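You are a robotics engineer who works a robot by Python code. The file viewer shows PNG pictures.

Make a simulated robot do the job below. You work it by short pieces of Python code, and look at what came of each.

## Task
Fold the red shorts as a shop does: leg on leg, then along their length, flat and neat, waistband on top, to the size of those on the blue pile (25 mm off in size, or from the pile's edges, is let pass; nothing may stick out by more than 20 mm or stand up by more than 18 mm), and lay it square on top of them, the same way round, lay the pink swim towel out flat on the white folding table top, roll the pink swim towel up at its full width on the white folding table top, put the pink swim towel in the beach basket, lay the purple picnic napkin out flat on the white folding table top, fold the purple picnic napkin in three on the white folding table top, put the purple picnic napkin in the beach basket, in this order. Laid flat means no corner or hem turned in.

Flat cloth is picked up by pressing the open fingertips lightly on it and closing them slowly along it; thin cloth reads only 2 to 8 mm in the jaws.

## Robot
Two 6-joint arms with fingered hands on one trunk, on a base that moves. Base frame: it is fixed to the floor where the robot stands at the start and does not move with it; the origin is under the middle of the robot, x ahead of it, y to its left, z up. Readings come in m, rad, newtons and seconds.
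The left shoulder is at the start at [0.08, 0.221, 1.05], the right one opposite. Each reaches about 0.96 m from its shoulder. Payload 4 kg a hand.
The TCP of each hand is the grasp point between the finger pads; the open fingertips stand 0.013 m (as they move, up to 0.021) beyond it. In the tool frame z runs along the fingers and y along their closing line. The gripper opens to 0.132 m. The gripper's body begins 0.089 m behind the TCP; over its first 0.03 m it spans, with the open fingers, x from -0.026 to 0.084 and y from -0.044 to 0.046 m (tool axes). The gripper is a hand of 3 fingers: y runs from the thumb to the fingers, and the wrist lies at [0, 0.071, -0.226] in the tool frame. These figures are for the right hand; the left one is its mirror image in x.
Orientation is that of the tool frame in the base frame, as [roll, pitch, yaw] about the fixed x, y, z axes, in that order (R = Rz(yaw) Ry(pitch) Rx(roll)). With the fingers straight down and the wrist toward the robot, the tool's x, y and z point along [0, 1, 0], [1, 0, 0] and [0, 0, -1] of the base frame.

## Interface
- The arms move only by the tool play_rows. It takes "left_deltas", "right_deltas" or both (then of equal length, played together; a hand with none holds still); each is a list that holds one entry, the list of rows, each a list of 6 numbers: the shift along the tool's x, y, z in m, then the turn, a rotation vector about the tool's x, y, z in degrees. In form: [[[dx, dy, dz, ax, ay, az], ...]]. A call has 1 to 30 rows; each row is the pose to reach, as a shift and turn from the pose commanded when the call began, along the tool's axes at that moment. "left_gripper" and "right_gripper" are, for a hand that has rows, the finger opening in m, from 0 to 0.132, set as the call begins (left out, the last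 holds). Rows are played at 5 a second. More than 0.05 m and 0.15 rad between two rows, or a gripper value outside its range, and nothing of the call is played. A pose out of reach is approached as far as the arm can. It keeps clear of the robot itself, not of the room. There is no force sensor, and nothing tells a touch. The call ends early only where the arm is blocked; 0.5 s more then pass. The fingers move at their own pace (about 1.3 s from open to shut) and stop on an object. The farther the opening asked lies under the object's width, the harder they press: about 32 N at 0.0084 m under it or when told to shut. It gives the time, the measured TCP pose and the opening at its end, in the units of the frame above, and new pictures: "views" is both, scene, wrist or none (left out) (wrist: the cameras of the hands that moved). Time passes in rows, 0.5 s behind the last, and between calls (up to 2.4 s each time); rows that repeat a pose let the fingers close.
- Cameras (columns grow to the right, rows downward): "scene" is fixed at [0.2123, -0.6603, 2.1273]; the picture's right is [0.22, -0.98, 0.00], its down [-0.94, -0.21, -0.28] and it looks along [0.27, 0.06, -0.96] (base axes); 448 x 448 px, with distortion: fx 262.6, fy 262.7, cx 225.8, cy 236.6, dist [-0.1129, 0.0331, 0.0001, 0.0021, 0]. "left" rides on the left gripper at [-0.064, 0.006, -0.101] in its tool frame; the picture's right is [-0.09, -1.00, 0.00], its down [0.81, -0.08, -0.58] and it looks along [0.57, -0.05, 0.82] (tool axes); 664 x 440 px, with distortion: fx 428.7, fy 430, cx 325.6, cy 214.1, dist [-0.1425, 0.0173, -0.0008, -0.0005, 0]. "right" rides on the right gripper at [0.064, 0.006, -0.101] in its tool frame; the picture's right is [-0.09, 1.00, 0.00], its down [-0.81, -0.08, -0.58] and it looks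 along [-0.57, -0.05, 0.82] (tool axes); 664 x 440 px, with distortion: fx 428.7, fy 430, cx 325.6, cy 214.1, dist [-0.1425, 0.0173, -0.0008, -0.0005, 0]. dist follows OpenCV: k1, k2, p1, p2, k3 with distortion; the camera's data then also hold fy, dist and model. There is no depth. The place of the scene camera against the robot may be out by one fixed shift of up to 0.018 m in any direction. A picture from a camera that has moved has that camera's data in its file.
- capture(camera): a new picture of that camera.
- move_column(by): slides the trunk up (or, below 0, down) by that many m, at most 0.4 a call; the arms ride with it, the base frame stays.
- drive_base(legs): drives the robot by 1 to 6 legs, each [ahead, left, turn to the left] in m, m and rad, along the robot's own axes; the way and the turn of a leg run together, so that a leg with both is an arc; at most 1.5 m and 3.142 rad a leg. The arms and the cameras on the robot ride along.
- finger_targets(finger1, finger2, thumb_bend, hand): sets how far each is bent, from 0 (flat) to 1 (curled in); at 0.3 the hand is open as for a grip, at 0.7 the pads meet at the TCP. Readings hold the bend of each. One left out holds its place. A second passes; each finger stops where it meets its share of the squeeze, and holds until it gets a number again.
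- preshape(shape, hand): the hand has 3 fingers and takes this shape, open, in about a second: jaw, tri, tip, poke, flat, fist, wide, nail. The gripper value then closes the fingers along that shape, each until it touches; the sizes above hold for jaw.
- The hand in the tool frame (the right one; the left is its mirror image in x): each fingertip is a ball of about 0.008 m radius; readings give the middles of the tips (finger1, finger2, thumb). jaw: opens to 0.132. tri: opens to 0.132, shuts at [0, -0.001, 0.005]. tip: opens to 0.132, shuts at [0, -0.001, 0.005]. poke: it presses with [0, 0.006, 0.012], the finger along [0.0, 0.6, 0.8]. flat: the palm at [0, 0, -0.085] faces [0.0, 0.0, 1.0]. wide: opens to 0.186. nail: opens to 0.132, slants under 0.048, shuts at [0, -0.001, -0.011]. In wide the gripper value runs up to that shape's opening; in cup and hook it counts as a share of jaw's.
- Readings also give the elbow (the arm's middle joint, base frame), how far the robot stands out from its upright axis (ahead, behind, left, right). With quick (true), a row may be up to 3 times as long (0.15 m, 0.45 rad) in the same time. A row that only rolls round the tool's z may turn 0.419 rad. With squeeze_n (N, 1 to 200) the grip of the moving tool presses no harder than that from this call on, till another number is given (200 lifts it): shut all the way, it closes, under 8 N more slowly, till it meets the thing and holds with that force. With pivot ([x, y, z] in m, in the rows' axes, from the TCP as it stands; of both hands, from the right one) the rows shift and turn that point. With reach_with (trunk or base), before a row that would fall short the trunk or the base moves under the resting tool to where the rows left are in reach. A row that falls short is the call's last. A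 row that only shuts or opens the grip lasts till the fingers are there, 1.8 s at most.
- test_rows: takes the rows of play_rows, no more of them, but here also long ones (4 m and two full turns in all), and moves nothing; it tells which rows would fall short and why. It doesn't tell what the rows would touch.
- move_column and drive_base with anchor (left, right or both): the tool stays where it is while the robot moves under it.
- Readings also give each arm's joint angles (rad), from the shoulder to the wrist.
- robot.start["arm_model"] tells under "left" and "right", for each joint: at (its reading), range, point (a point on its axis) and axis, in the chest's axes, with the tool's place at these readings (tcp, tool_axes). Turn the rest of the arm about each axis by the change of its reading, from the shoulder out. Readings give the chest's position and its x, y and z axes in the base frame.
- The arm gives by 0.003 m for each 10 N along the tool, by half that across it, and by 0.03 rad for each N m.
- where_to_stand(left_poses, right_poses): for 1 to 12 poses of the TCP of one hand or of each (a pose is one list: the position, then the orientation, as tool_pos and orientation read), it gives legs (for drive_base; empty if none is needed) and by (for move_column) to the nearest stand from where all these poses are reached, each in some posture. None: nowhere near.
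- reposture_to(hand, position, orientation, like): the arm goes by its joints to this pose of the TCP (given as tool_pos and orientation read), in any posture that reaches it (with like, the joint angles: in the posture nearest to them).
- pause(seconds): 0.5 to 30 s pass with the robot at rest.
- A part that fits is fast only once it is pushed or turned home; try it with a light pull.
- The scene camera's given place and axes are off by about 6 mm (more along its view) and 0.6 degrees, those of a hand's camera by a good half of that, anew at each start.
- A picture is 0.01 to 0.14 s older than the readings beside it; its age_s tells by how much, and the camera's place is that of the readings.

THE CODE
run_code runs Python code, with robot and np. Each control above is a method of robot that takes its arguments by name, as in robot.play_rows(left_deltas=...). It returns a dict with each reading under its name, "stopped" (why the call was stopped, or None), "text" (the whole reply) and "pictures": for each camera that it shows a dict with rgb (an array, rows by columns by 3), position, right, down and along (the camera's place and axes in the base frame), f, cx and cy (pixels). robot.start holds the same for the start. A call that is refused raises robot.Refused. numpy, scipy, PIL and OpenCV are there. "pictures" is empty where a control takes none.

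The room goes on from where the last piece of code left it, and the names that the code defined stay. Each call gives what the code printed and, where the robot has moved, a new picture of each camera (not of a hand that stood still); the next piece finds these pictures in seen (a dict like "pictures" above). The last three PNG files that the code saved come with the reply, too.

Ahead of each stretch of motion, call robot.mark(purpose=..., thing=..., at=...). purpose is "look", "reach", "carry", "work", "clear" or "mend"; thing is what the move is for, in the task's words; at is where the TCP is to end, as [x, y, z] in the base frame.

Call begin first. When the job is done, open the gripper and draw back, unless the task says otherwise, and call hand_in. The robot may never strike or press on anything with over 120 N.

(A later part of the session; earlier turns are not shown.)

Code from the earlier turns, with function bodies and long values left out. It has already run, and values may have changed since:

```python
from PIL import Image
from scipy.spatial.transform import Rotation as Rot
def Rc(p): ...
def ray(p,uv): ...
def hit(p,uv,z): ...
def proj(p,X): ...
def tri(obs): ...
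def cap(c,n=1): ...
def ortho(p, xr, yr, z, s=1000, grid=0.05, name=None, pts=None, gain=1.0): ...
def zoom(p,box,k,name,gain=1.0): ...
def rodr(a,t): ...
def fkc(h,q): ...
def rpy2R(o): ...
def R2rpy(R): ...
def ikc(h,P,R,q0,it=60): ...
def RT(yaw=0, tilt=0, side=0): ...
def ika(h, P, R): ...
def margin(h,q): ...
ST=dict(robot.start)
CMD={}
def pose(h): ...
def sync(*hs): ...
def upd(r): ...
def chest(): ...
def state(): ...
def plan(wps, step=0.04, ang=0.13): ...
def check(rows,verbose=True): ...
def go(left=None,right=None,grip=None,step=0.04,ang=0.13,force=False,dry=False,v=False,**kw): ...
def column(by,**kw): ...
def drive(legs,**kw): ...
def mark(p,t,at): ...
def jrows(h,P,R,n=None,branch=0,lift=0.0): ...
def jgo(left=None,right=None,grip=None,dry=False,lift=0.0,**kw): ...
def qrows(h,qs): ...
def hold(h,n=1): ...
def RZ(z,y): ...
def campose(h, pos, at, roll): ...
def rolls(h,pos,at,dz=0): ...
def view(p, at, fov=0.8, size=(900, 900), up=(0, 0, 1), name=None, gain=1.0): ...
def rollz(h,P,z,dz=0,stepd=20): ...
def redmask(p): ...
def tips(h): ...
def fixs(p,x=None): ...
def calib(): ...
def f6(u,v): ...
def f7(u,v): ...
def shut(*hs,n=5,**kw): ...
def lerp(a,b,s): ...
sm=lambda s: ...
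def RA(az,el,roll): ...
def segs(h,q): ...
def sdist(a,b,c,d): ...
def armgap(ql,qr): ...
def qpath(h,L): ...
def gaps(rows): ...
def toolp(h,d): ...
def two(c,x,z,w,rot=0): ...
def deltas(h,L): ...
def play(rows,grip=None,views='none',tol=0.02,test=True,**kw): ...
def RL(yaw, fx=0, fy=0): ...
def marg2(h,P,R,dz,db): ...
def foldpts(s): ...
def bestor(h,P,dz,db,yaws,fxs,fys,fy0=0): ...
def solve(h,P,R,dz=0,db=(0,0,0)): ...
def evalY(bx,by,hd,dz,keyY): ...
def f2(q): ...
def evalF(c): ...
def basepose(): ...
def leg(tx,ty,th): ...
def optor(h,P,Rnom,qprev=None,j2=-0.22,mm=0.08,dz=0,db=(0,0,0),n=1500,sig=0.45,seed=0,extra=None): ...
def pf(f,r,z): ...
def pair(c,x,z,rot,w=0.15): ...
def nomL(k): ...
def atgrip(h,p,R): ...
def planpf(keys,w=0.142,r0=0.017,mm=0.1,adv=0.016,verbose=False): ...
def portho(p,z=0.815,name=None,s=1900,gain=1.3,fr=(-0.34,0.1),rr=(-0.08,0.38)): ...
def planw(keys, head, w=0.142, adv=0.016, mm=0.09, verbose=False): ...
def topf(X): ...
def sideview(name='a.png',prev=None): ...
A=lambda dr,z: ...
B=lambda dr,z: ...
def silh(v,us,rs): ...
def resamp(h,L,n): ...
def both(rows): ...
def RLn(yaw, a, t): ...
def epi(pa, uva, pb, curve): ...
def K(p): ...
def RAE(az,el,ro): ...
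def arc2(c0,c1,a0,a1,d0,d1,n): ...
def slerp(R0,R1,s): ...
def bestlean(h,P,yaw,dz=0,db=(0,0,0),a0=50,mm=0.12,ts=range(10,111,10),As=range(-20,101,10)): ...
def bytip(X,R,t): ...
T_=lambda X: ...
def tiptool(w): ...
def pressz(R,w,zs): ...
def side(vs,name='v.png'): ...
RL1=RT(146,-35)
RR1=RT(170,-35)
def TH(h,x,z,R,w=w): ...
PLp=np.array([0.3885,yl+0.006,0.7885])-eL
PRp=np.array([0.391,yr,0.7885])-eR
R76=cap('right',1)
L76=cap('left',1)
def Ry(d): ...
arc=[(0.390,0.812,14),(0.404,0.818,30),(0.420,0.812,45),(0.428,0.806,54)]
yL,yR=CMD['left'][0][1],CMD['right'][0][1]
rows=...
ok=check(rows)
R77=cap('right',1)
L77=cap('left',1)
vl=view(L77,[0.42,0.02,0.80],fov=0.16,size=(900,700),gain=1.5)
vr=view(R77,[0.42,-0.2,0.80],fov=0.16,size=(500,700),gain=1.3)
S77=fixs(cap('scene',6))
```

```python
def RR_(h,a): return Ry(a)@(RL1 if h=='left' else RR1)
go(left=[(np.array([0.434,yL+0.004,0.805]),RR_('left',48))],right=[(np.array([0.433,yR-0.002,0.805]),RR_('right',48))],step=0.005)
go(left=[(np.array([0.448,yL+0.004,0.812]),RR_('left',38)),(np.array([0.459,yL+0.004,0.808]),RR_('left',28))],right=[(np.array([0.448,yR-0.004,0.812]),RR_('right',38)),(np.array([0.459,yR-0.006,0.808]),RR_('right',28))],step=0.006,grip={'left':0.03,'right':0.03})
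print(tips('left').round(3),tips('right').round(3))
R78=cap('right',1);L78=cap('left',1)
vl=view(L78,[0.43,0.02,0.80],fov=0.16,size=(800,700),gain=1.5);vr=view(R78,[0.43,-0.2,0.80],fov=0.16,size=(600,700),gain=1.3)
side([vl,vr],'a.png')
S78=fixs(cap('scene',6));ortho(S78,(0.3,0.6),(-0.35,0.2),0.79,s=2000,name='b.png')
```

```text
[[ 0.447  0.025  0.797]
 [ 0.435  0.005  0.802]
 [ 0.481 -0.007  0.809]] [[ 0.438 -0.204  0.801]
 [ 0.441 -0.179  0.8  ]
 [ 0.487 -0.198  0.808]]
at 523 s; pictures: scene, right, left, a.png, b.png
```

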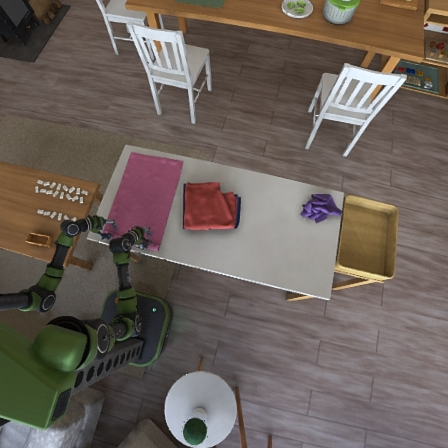

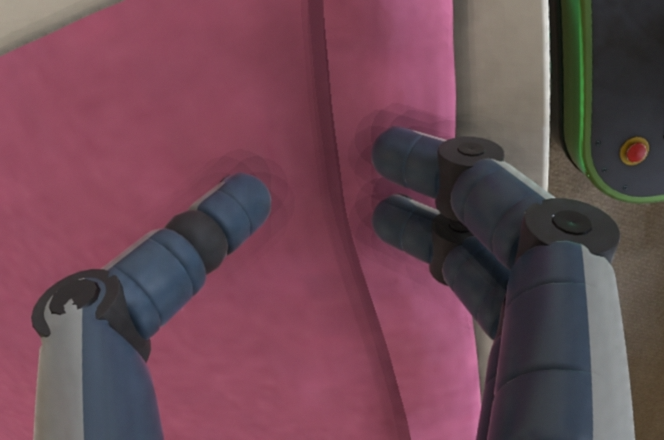

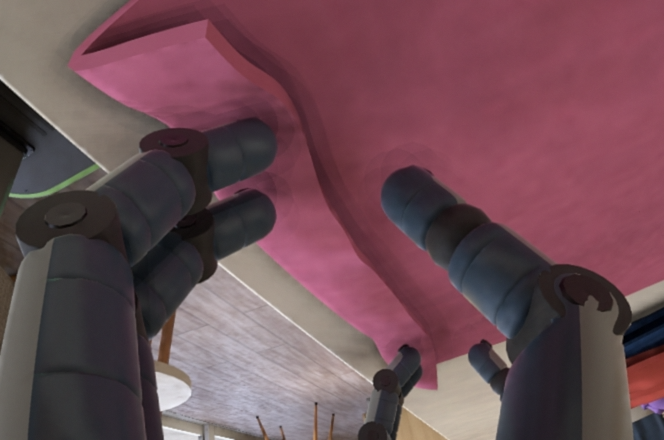

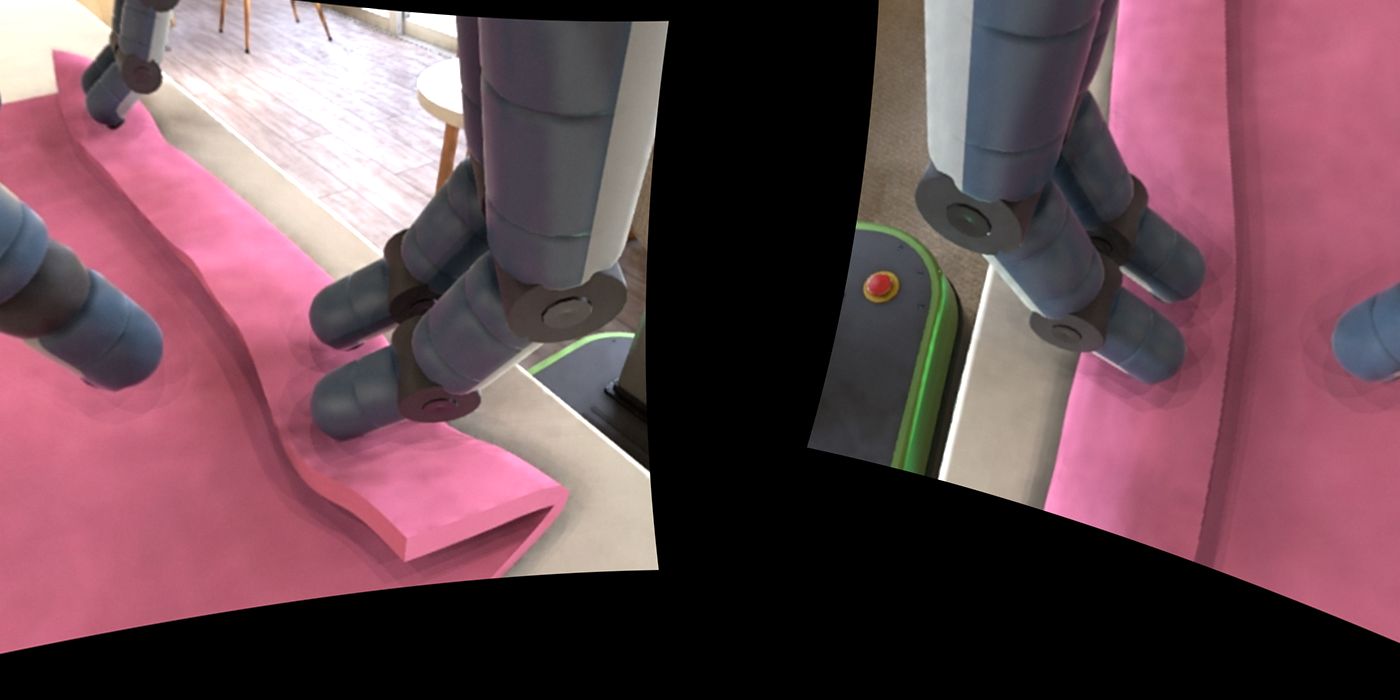

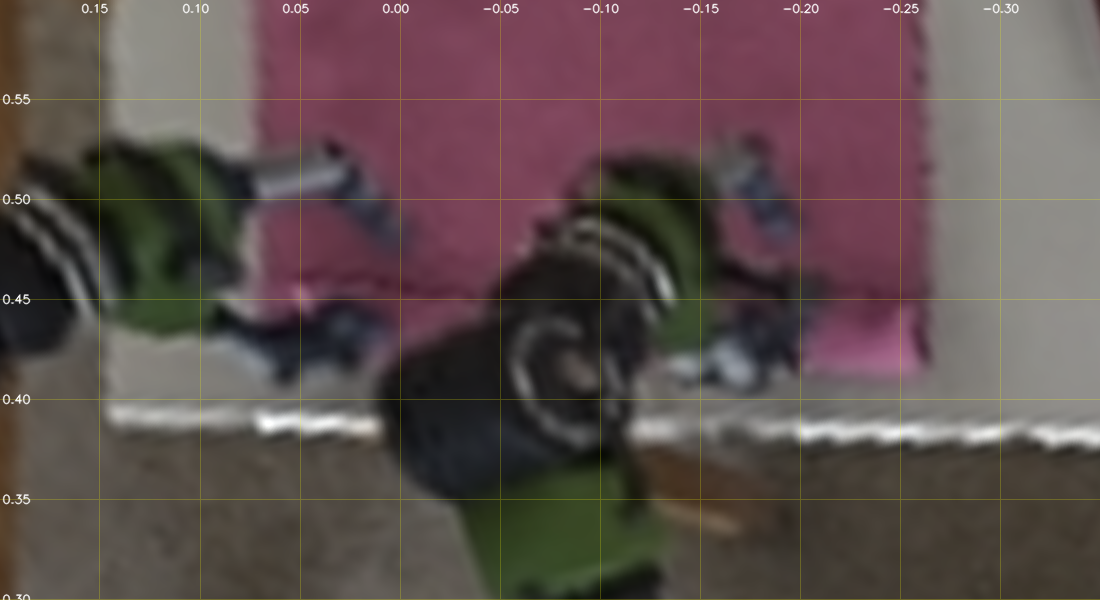

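```python
for yaw in (178,185):
  for P,t in (([0.39,0.0,0.79],-35),([0.41,0,0.81],-10),([0.44,0,0.81],20),([0.55,0,0.83],-20),([0.55,0,0.83],20),([0.65,0,0.83],-20),([0.65,0,0.83],15)):
    q,m=solve('left',np.array(P),RT(yaw,t));q2,m2=solve('right',np.array(P)+[0,-0.19,0],RT(176,t))
    print(yaw,P,t,q.round(2) if q is not None else None,round(m,2),'| R',q2.round(2) if q2 is not None else None,round(m2,2),'gap',round(armgap(q,q2),3) if q is not None and q2 is not None else None)
```

```text
178 [0.39, 0.0, 0.79] -35 [-0.67 -0.38  0.    1.91 -1.2  -0.66 -1.82] 0.66 | R [-0.54 -0.44  0.    1.95 -1.21 -0.64 -1.84] 0.62 gap 0.075
178 [0.41, 0, 0.81] -10 [-0.48 -0.16  0.    1.97 -0.39 -1.02 -2.62] 0.38 | R [-0.36 -0.2   0.    2.02 -0.39 -1.03 -2.65] 0.35 gap 0.077
178 [0.44, 0, 0.81] 20 [-0.34  0.22  0.    1.62 -0.09 -1.49 -2.84] 0.16 | R [-0.22  0.18  0.    1.68 -0.11 -1.52 -2.86] 0.14 gap 0.081
178 [0.55, 0, 0.83] -20 [-0.36  0.09  0.    1.69 -0.39 -0.8  -2.68] 0.32 | R [-0.27  0.06  0.    1.74 -0.42 -0.82 -2.68] 0.32 gap 0.076
178 [0.55, 0, 0.83] 20 [-0.27  0.52  0.    1.22 -0.07 -1.4  -2.9 ] 0.1 | R [-0.18  0.48  0.    1.29 -0.1  -1.43 -2.9 ] 0.11 gap 0.081
178 [0.65, 0, 0.83] -20 [-0.29  0.35  0.    1.34 -0.34 -0.69 -2.73] 0.27 | R [-0.22  0.33  0.    1.39 -0.4  -0.72 -2.7 ] 0.3 gap 0.075
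178 [0.65, 0, 0.83] 15 [-0.24  0.82  0.    0.68 -0.08 -1.08 -2.91] 0.09 | R [-0.16  0.77  0.    0.79 -0.12 -1.14 -2.89] 0.12 gap 0.08
185 [0.39, 0.0, 0.79] -35 [-0.74 -0.34  0.    1.88 -1.25 -0.84 -1.74] 0.69 | R [-0.54 -0.44  0.    1.95 -1.21 -0.64 -1.84] 0.62 gap 0.052
185 [0.41, 0, 0.81] -10 [-0.52 -0.14  0.    1.96 -0.5  -1.09 -2.46] 0.54 | R [-0.36 -0.2   0.    2.02 -0.39 -1.03 -2.65] 0.35 gap 0.064
185 [0.44, 0, 0.81] 20 [-0.34  0.22  0.    1.62 -0.13 -1.51 -2.73] 0.27 | R [-0.22  0.18  0.    1.68 -0.11 -1.52 -2.86] 0.14 gap 0.082
185 [0.55, 0, 0.83] -20 [-0.4   0.11  0.    1.67 -0.55 -0.87 -2.49] 0.51 | R [-0.27  0.06  0.    1.74 -0.42 -0.82 -2.68] 0.32 gap 0.058
185 [0.55, 0, 0.83] 20 [-0.27  0.52  0.    1.22 -0.11 -1.41 -2.78] 0.22 | R [-0.18  0.48  0.    1.29 -0.1  -1.43 -2.9 ] 0.11 gap 0.082
185 [0.65, 0, 0.83] -20 [-0.33  0.37  0.    1.32 -0.52 -0.75 -2.51] 0.49 | R [-0.22  0.33  0.    1.39 -0.4  -0.72 -2.7 ] 0.3 gap 0.058
185 [0.65, 0, 0.83] 15 [-0.24  0.83  0.    0.68 -0.14 -1.09 -2.77] 0.23 | R [-0.16  0.77  0.    0.79 -0.12 -1.14 -2.89] 0.12 gap 0.079
at 523 s; pictures: none, as the robot has not moved
```

```python
def jpath(h,P,R,off=(0,0,0),step=0.045,ang=0.142):
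    L=jrows(h,P,R,n=200);out=[(p+np.array(off)*np.sin(np.pi*(i+1)/200)**0.8,r) for i,(p,r) in enumerate(L)]
    out[-1]=(np.array(P,float),R)
    rows=[];cur=CMD[h]
    for i,x in enumerate(out):
        nx=out[i+1] if i+1<len(out) else None
        if nx is None or np.linalg.norm(nx[0]-cur[0])>step or Rot.from_matrix(cur[1].T@nx[1]).magnitude()>ang: rows.append(x);cur=x
    return rows
RL1=RT(178,-35);RR1=RT(176,-35)
yl,yr=0.003,-0.19
w=0.066
Pl=bytip([0.475,yl,0.835],RT(178,-8),tiptool(w)[2])
go(left=[CMD['left'][0]+[0,0.005,0.04]],step=0.02)
rowsL=jpath('left',Pl,RT(178,-8),off=(0,0.13,0.05))
rows={'left':rowsL};ok=check(rows);print(gaps(rows).round(2));print(np.array([p for p,_ in rowsL]).round(2)[::4])
```

```text
chk left n 50 margin 0.28 elbowz 0.97 jump 0.13 qend [-0.43 -0.08  0.    1.98 -0.31 -1.11 -2.72]  []
[0.13 0.14 0.15 0.16 0.17 0.17 0.18 0.19 0.2  0.2  0.21 0.21 0.21 0.22 0.22 0.22 0.22 0.23 0.22 0.21 0.21 0.2  0.19 0.18 0.18 0.17 0.17 0.16 0.16 0.16 0.16
 0.16 0.15 0.14 0.13 0.12 0.11 0.11 0.1  0.1  0.1  0.1  0.1  0.1  0.11 0.1  0.09 0.08 0.07 0.06]
[[0.46 0.03 0.85]
 [0.49 0.1  0.86]
 [0.52 0.15 0.89]
 [0.55 0.18 0.92]
 [0.57 0.18 0.96]
 [0.58 0.15 0.99]
 [0.57 0.12 1.  ]
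 [0.55 0.07 1.  ]
 [0.52 0.04 0.98]
 [0.49 0.01 0.94]
 [0.46 0.   0.9 ]
 [0.44 0.   0.86]
 [0.43 0.01 0.84]]
at 525 s; pictures: scene, left
```

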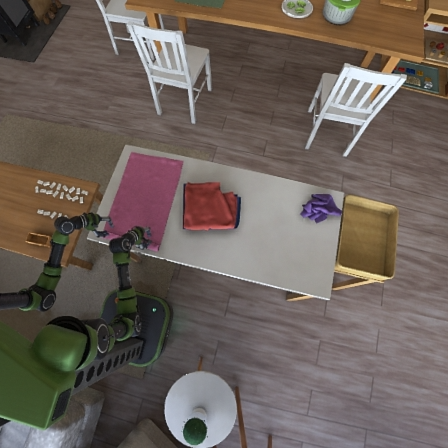

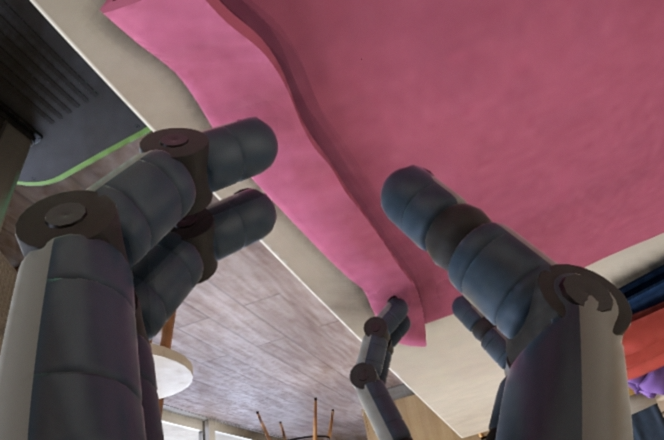

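```python
mark('reach','pink swim towel',Pl)
play(rows,grip={'left':0.066});state()
L79=cap('left',2);R79=cap('right',2)
side([ortho(L79,(0.36,0.52),(-0.3,0.1),0.79,s=3400,gain=1.4,grid=0.02)],'a.png')
```

```text
left [0.4328 0.0037 0.8336] err [-0.0004 -0.0008 -0.0009] rot err 0.3 w 0.0656 q [-0.43 -0.09  0.    1.97 -0.32 -1.1  -2.71]
right [ 0.4615 -0.1942  0.8085] err [ 0.0025 -0.0002  0.0005] rot err 0.2 w 0.032 q [-0.36 -0.03  0.    1.84 -0.48 -1.12 -2.62]
base [-0.0597, -0.0544, -0.003] chest [-0.0597, -0.0742, 1.3542] t 536.2
at 536 s; pictures: scene, left, a.png
```

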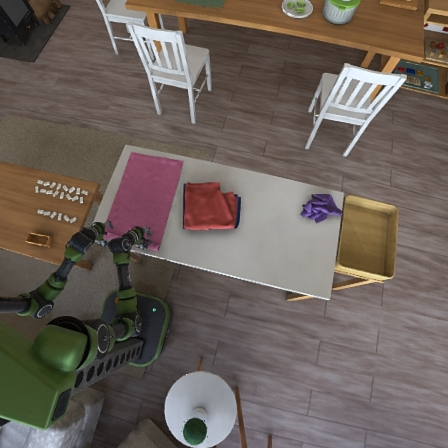

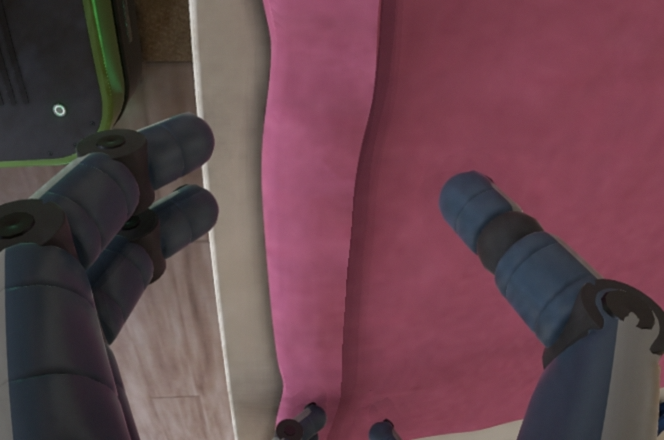

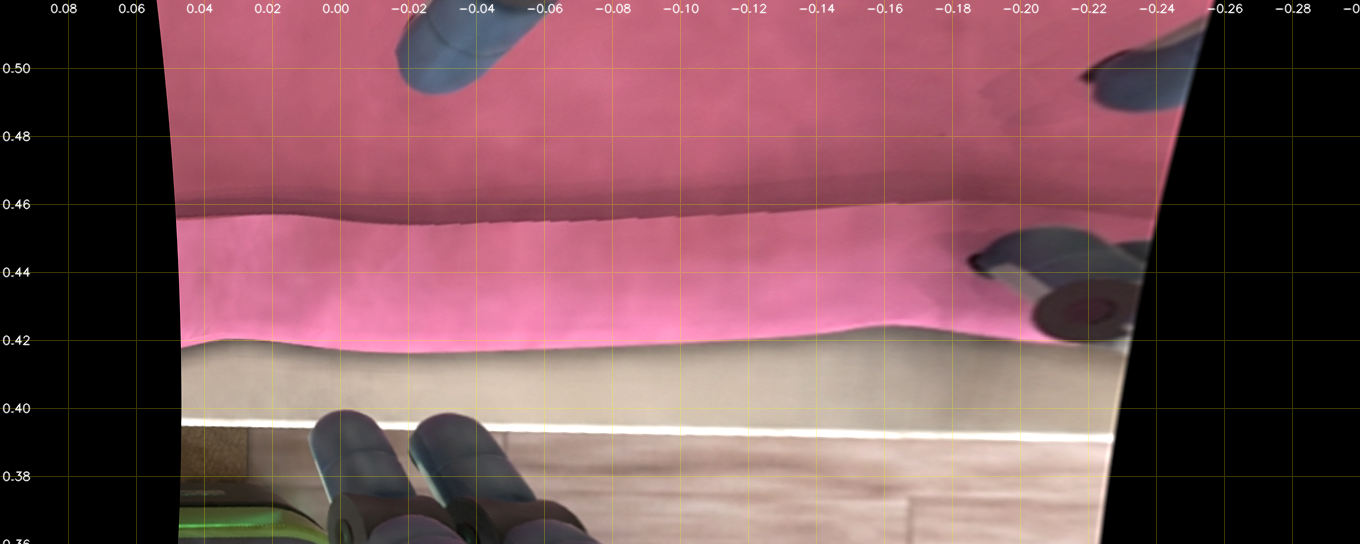

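```python
EO={'left':np.array([0.001,-0.0005,-0.0005]),'right':np.array([0.0025,0,0.0003])}
YH={'left':0.003,'right':-0.19};YAW={'left':178,'right':176};XO={'left':0.0,'right':0.003}
def HP(h,x,z,t,tip=None,w=0.0):
    R=RT(YAW[h],t);P=np.array([x+XO[h],YH[h],z])
    if tip is not None:
        tt=tiptool(w);v=tt[2] if tip=='thumb' else tt[:2].mean(0);P=P-R@v;P[1]=YH[h]
    return (P-EO[h],R)
def mv(wps,w=None,step=0.01,ang=0.11,**kw):
    rows=plan({h:[HP(h,*a) for a in wps] for h in ('left','right')},step,ang)
    assert check(rows,False);g=gaps(rows).min();assert g>0.03,g
    return play(rows,grip=None if w is None else {'left':w,'right':w},**kw)
def show(x=0.43,xr=(0.35,0.52),z=0.795):
    global Lp,Rp_
    Lp=cap('left',1);Rp_=cap('right',1)
    Image.fromarray(np.vstack([ortho(p,xr,(-0.3,0.1),z,s=2500,gain=g,grid=0.02) for p,g in ((Lp,1.4),(Rp_,1.3))])).save('a.png')
    print(np.round(tips('left'),3).tolist(),np.round(tips('right'),3).tolist())
mark('work','pink swim towel',[0.41,-0.19,0.8])
mv([(0.478,0.806,6,'thumb',0.034),(0.478,0.7912,6,'thumb',0.034),(0.431,0.7912,6,'thumb',0.034)],w=0.034,step=[0.015,0.008,0.012])
state();show()
```

```text
left [0.4065 0.0029 0.8003] err [ 0.0013 -0.0006  0.0011] rot err 0.5 w 0.0337 q [-0.41 -0.03  0.    1.86 -0.2  -1.26 -2.76]
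right [ 0.4081 -0.1889  0.7988] err [0.0014 0.0011 0.0004] rot err 0.2 w 0.0329 q [-0.3  -0.06  0.    1.9  -0.22 -1.29 -2.78]
base [-0.0596, -0.0544, -0.003] chest [-0.0596, -0.0741, 1.3542] t 538.6
[[0.382, 0.016, 0.798], [0.381, -0.008, 0.798], [0.433, 0.002, 0.794]] [[0.382, -0.199, 0.796], [0.385, -0.175, 0.797], [0.432, -0.191, 0.792]]
at 539 s; pictures: scene, right, left, a.png
```

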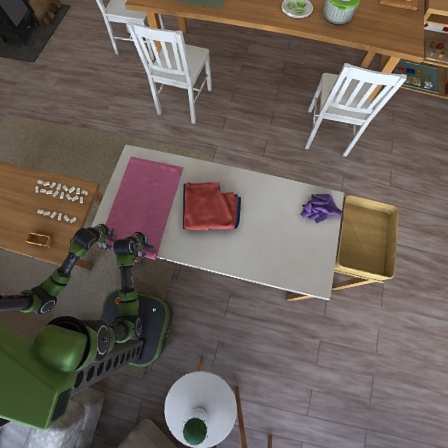

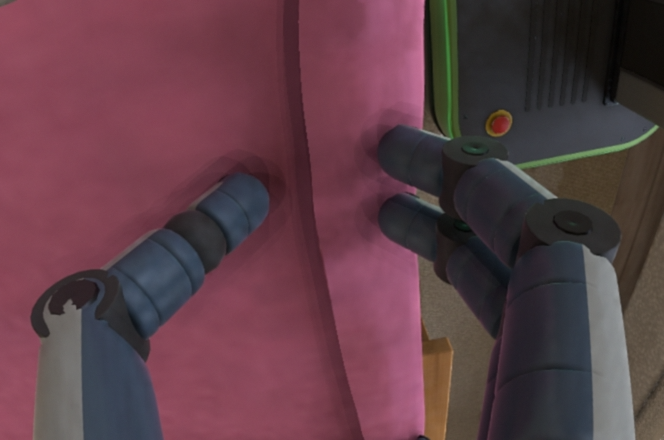

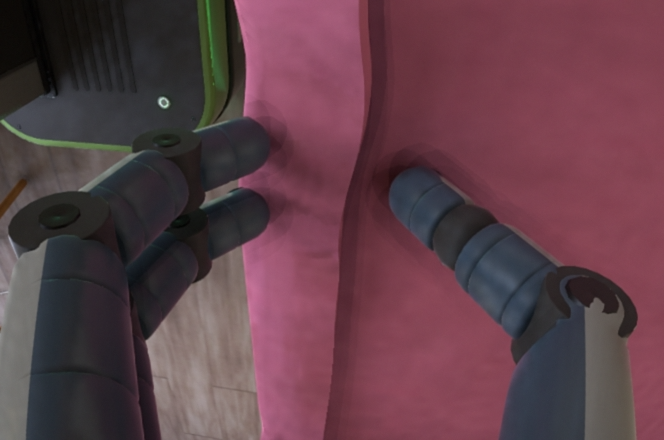

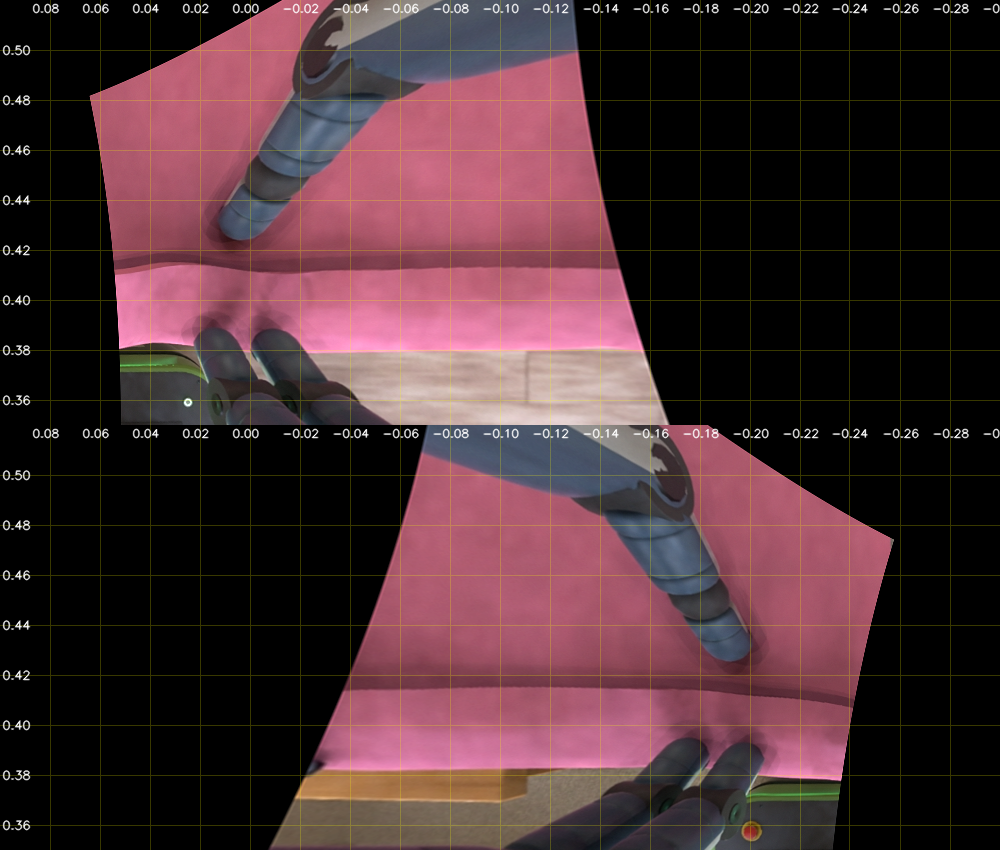

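```python
XO={'left':0.0,'right':0.0}
mv([(0.427,0.7912,6,'thumb',0.034),(0.427,0.803,0,'thumb',0.034)],step=0.006)
mv([(0.385,0.803,-18),(0.383,0.789,-35),(0.392,0.790,-35)],w=0.045,step=0.01)
mv([(0.392,0.790,-35),(0.392,0.790,-35)],w=0.024)
show()
```

```text
[[0.381, 0.016, 0.776], [0.38, -0.008, 0.777], [0.404, 0.004, 0.795]] [[0.381, -0.2, 0.777], [0.382, -0.177, 0.778], [0.404, -0.191, 0.797]]
at 545 s; pictures: scene, right, left, a.png
```

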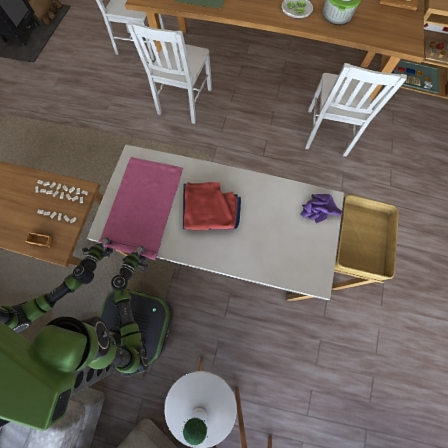

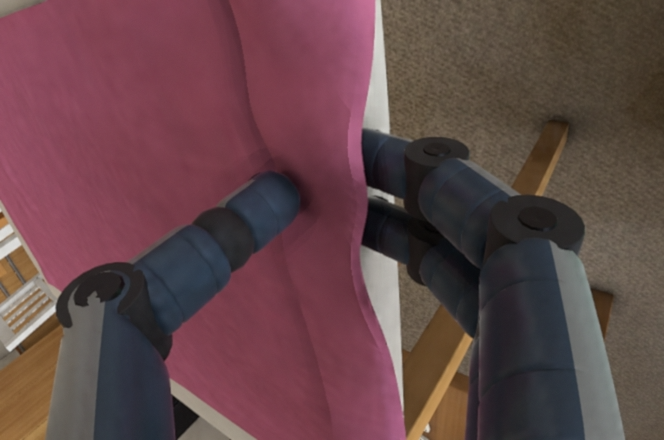

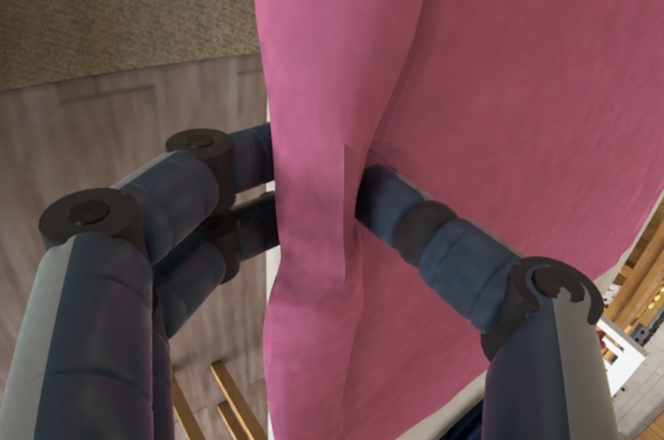

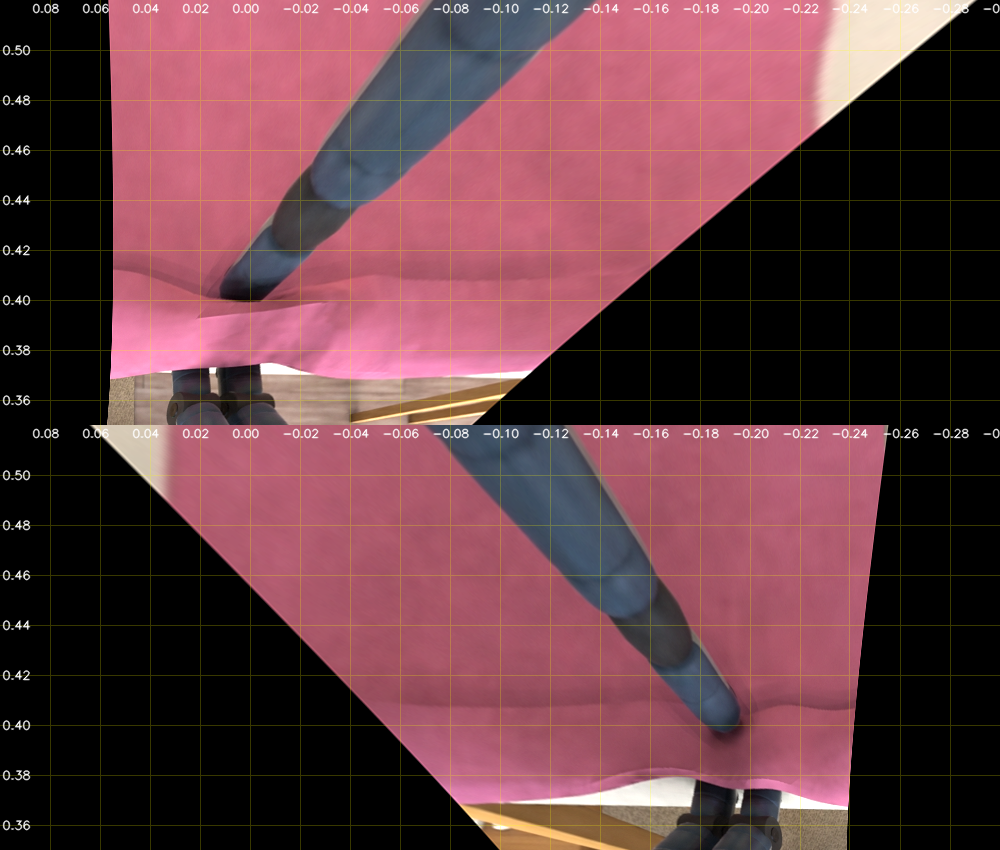

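```python
mark('work','pink swim towel',[0.428,-0.19,0.81])
mv([(0.390,0.797,-20),(0.392,0.804,-5)],step=0.005)
mv([(0.394,0.807,0),(0.395,0.808,2),(0.396,0.809,4)],w=0.0,squeeze_n=12)
print(ST['left_fingertips'],ST['right_fingertips'])
mv([(0.410,0.814,12),(0.426,0.810,20)],step=0.006)
show()
```

```text
[[-0.0117, 0.0101, 0.0026], [0.0121, 0.0091, 0.0042], [-0.0002, -0.0066, 0.0006]] [[0.0123, 0.0094, 0.0036], [-0.0123, 0.0102, 0.0032], [0.0001, -0.0111, 0.0023]]
[[0.417, 0.016, 0.81], [0.417, -0.008, 0.81], [0.434, 0.004, 0.808]] [[0.414, -0.2, 0.811], [0.416, -0.176, 0.811], [0.435, -0.19, 0.805]]
at 551 s; pictures: scene, right, left, a.png
```

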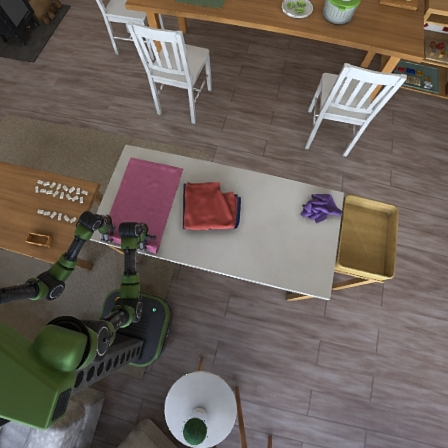

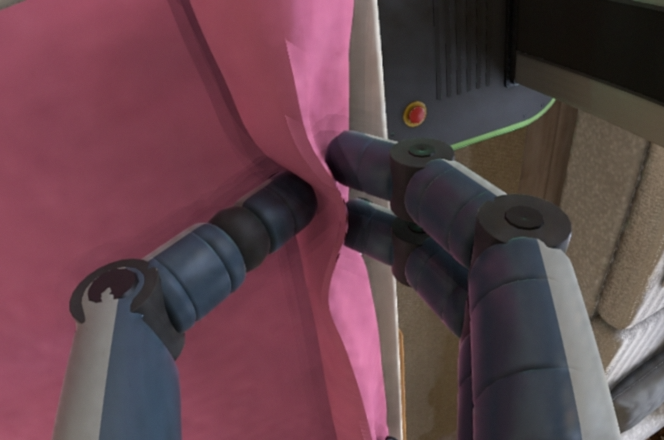

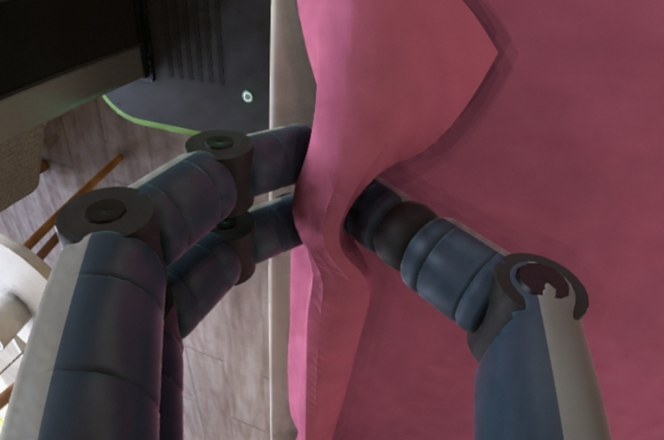

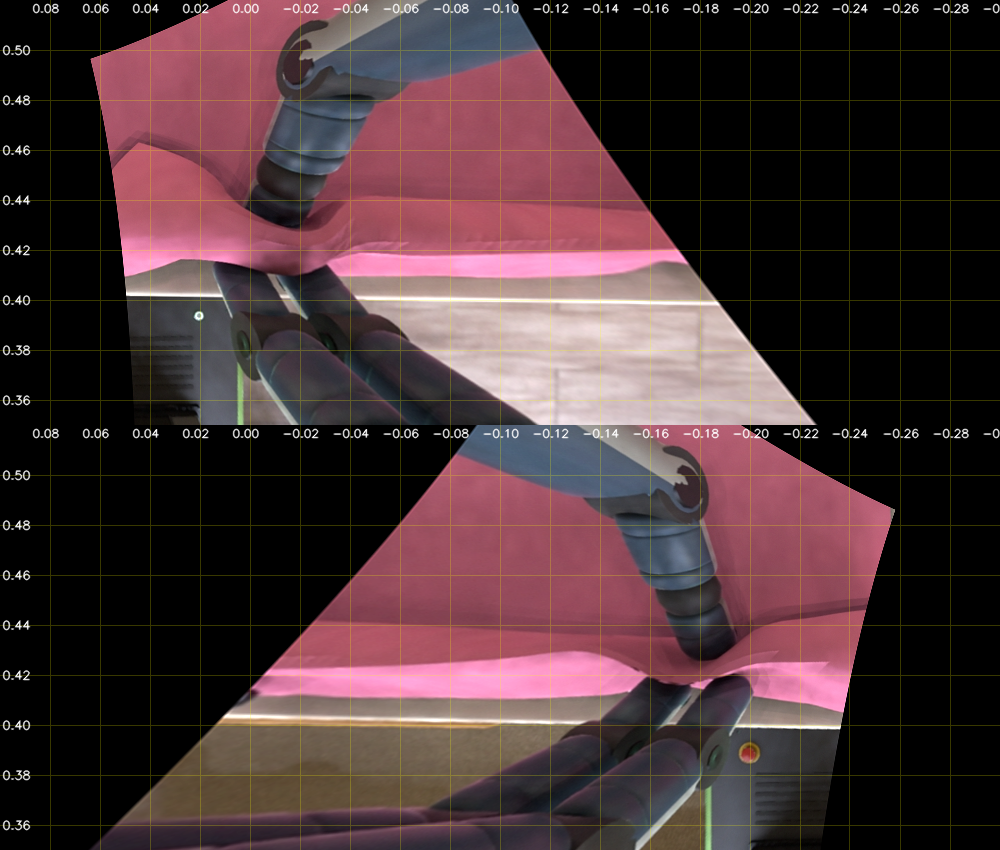

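```python
mv([(0.436,0.819,24),(0.452,0.821,30),(0.464,0.816,34)],step=0.006)
show(xr=(0.38,0.54))
vl=view(Lp,[0.45,0.03,0.80],fov=0.12,size=(700,600),gain=1.5);vr=view(Rp_,[0.45,-0.21,0.80],fov=0.12,size=(700,600),gain=1.3)
side([vl,vr],'b.png')
```

```text
[[0.453, 0.019, 0.819], [0.452, -0.006, 0.819], [0.469, 0.005, 0.812]] [[0.453, -0.201, 0.819], [0.453, -0.177, 0.817], [0.471, -0.191, 0.808]]
at 554 s; pictures: scene, right, left, a.png, b.png
```

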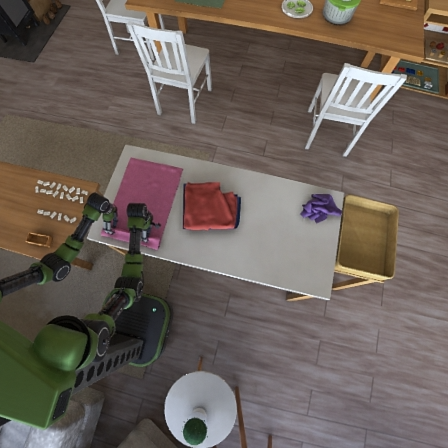

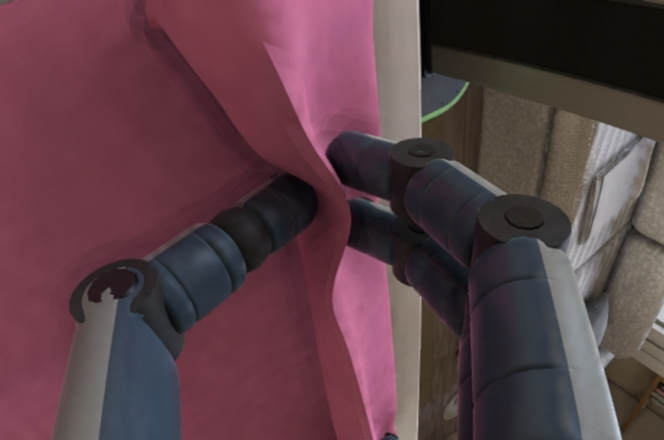

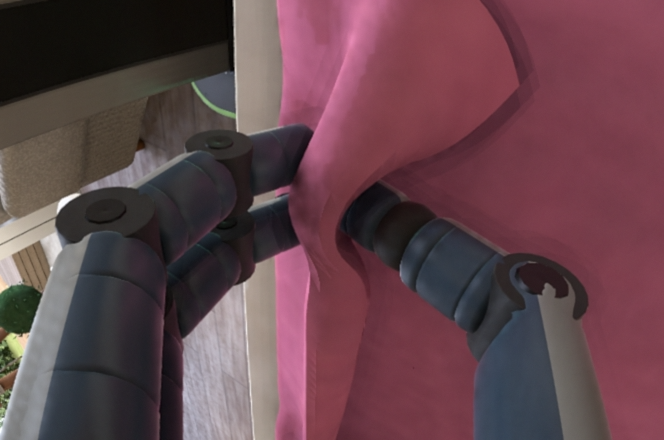

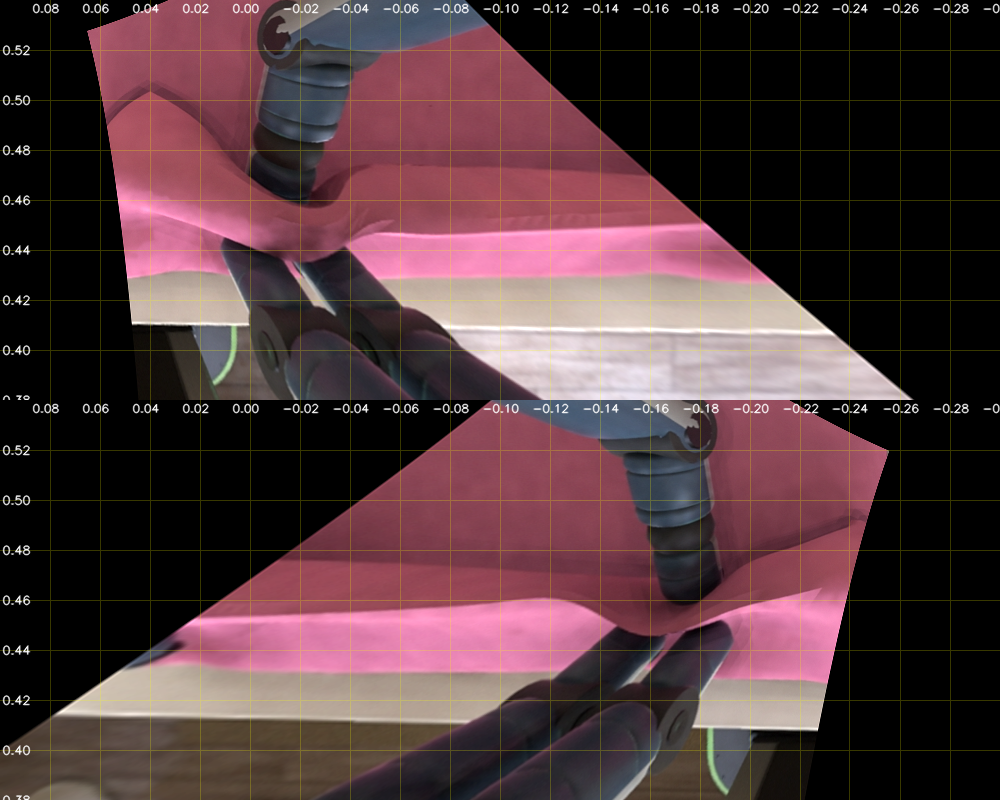

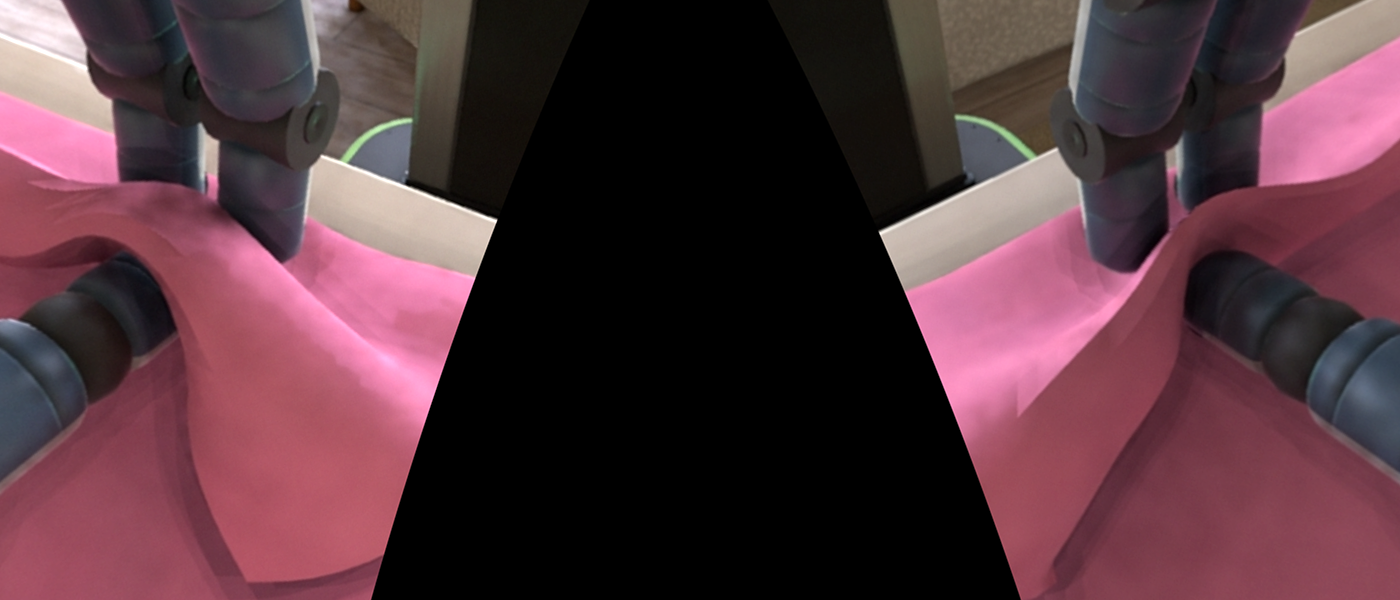

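```python
mark('mend','pink swim towel',[0.39,-0.19,0.8])
mv([(0.440,0.820,20),(0.412,0.814,0),(0.392,0.803,-22),(0.387,0.797,-32)],step=0.008)
mv([(0.392,0.797,-33),(0.404,0.801,-35)],w=0.05,step=0.005,squeeze_n=200)
show(xr=(0.35,0.5),z=0.79)
vl=view(Lp,[0.40,0.03,0.79],fov=0.12,size=(700,600),gain=1.5);vr=view(Rp_,[0.40,-0.21,0.79],fov=0.12,size=(700,600),gain=1.3)
side([vl,vr],'b.png')
```

```text
[[0.381, 0.017, 0.779], [0.38, -0.007, 0.778], [0.435, 0.003, 0.817]] [[0.379, -0.2, 0.777], [0.38, -0.176, 0.776], [0.435, -0.192, 0.818]]
at 559 s; pictures: scene, right, left, a.png, b.png
```

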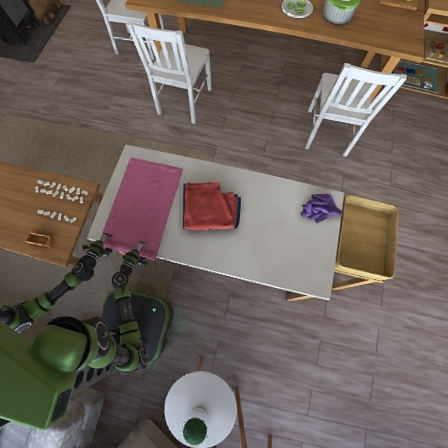

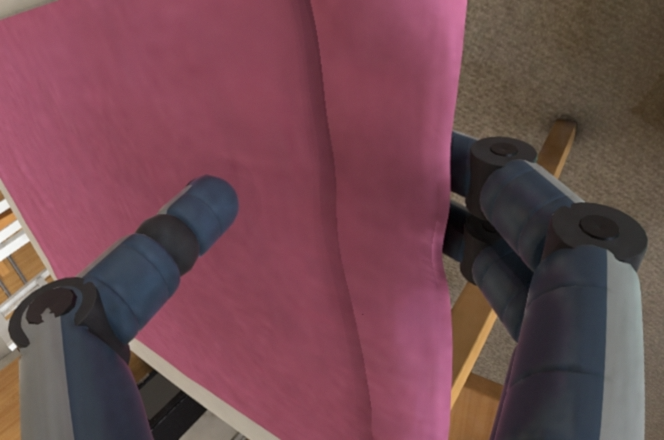

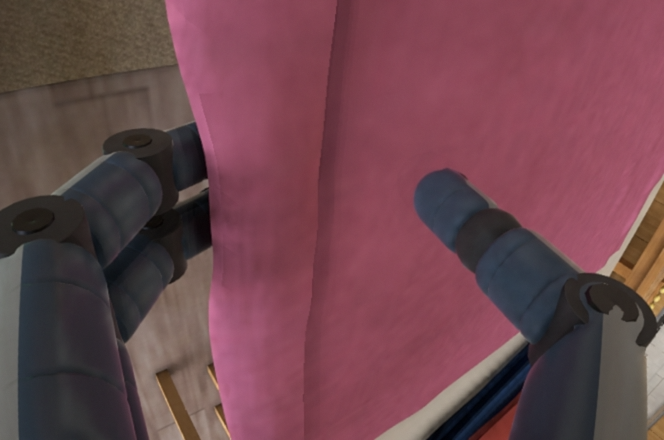

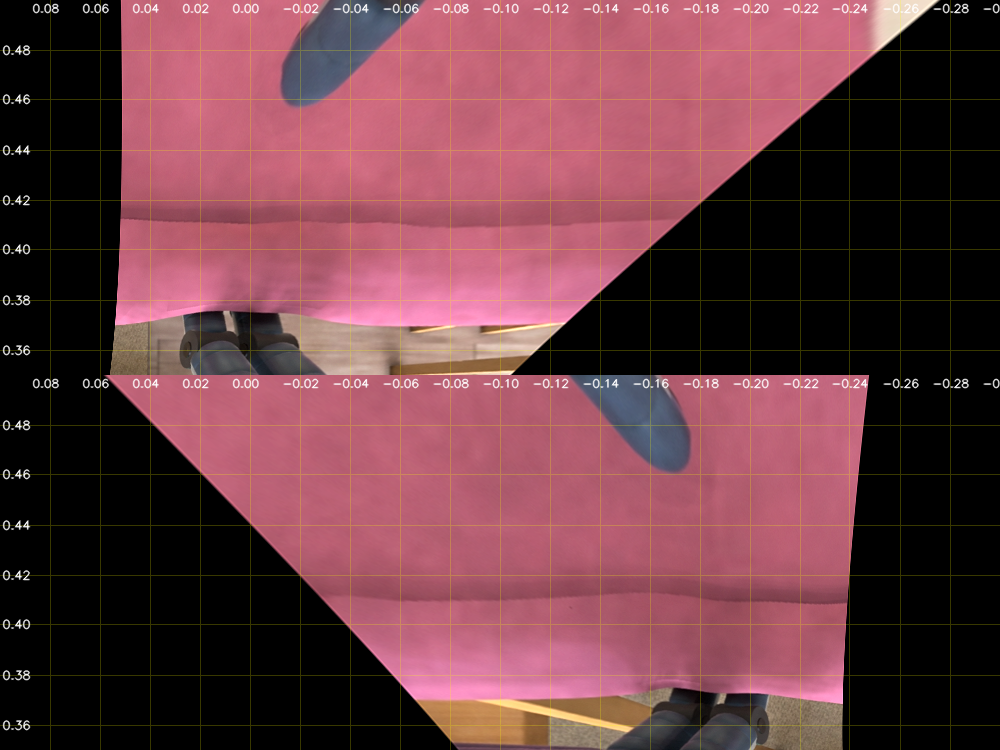

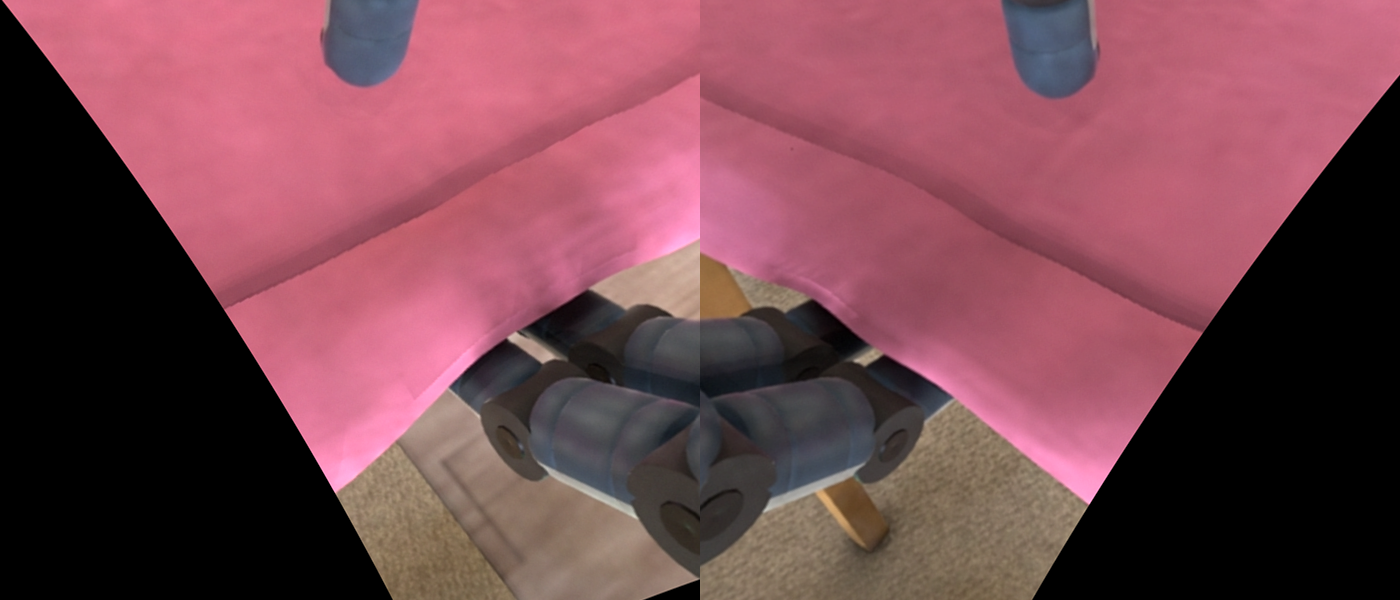

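```python
w=0.05
def fa(a,xH=0.411,r=0.027,th=0.011):
    s,c=np.sin(np.radians(a)),np.cos(np.radians(a))
    return xH+0.003*a/120-r*c-th*s,0.785+r*s-th*c
mark('work','pink swim towel',[0.44,-0.19,0.82])
mv([(*fa(a),t,'fingers',w) for a,t in ((30,-28),(55,-18),(80,-8),(105,0))],step=0.005)
show(xr=(0.36,0.51),z=0.79)
vl=view(Lp,[0.42,0.02,0.795],fov=0.12,size=(700,600),gain=1.5);vr=view(Rp_,[0.42,-0.2,0.795],fov=0.12,size=(700,600),gain=1.3)
side([vl,vr],'b.png')
```

```text
[[0.411, 0.016, 0.816], [0.409, -0.007, 0.816], [0.477, 0.002, 0.816]] [[0.408, -0.199, 0.815], [0.409, -0.175, 0.814], [0.476, -0.192, 0.816]]
at 562 s; pictures: scene, right, left, a.png, b.png
```

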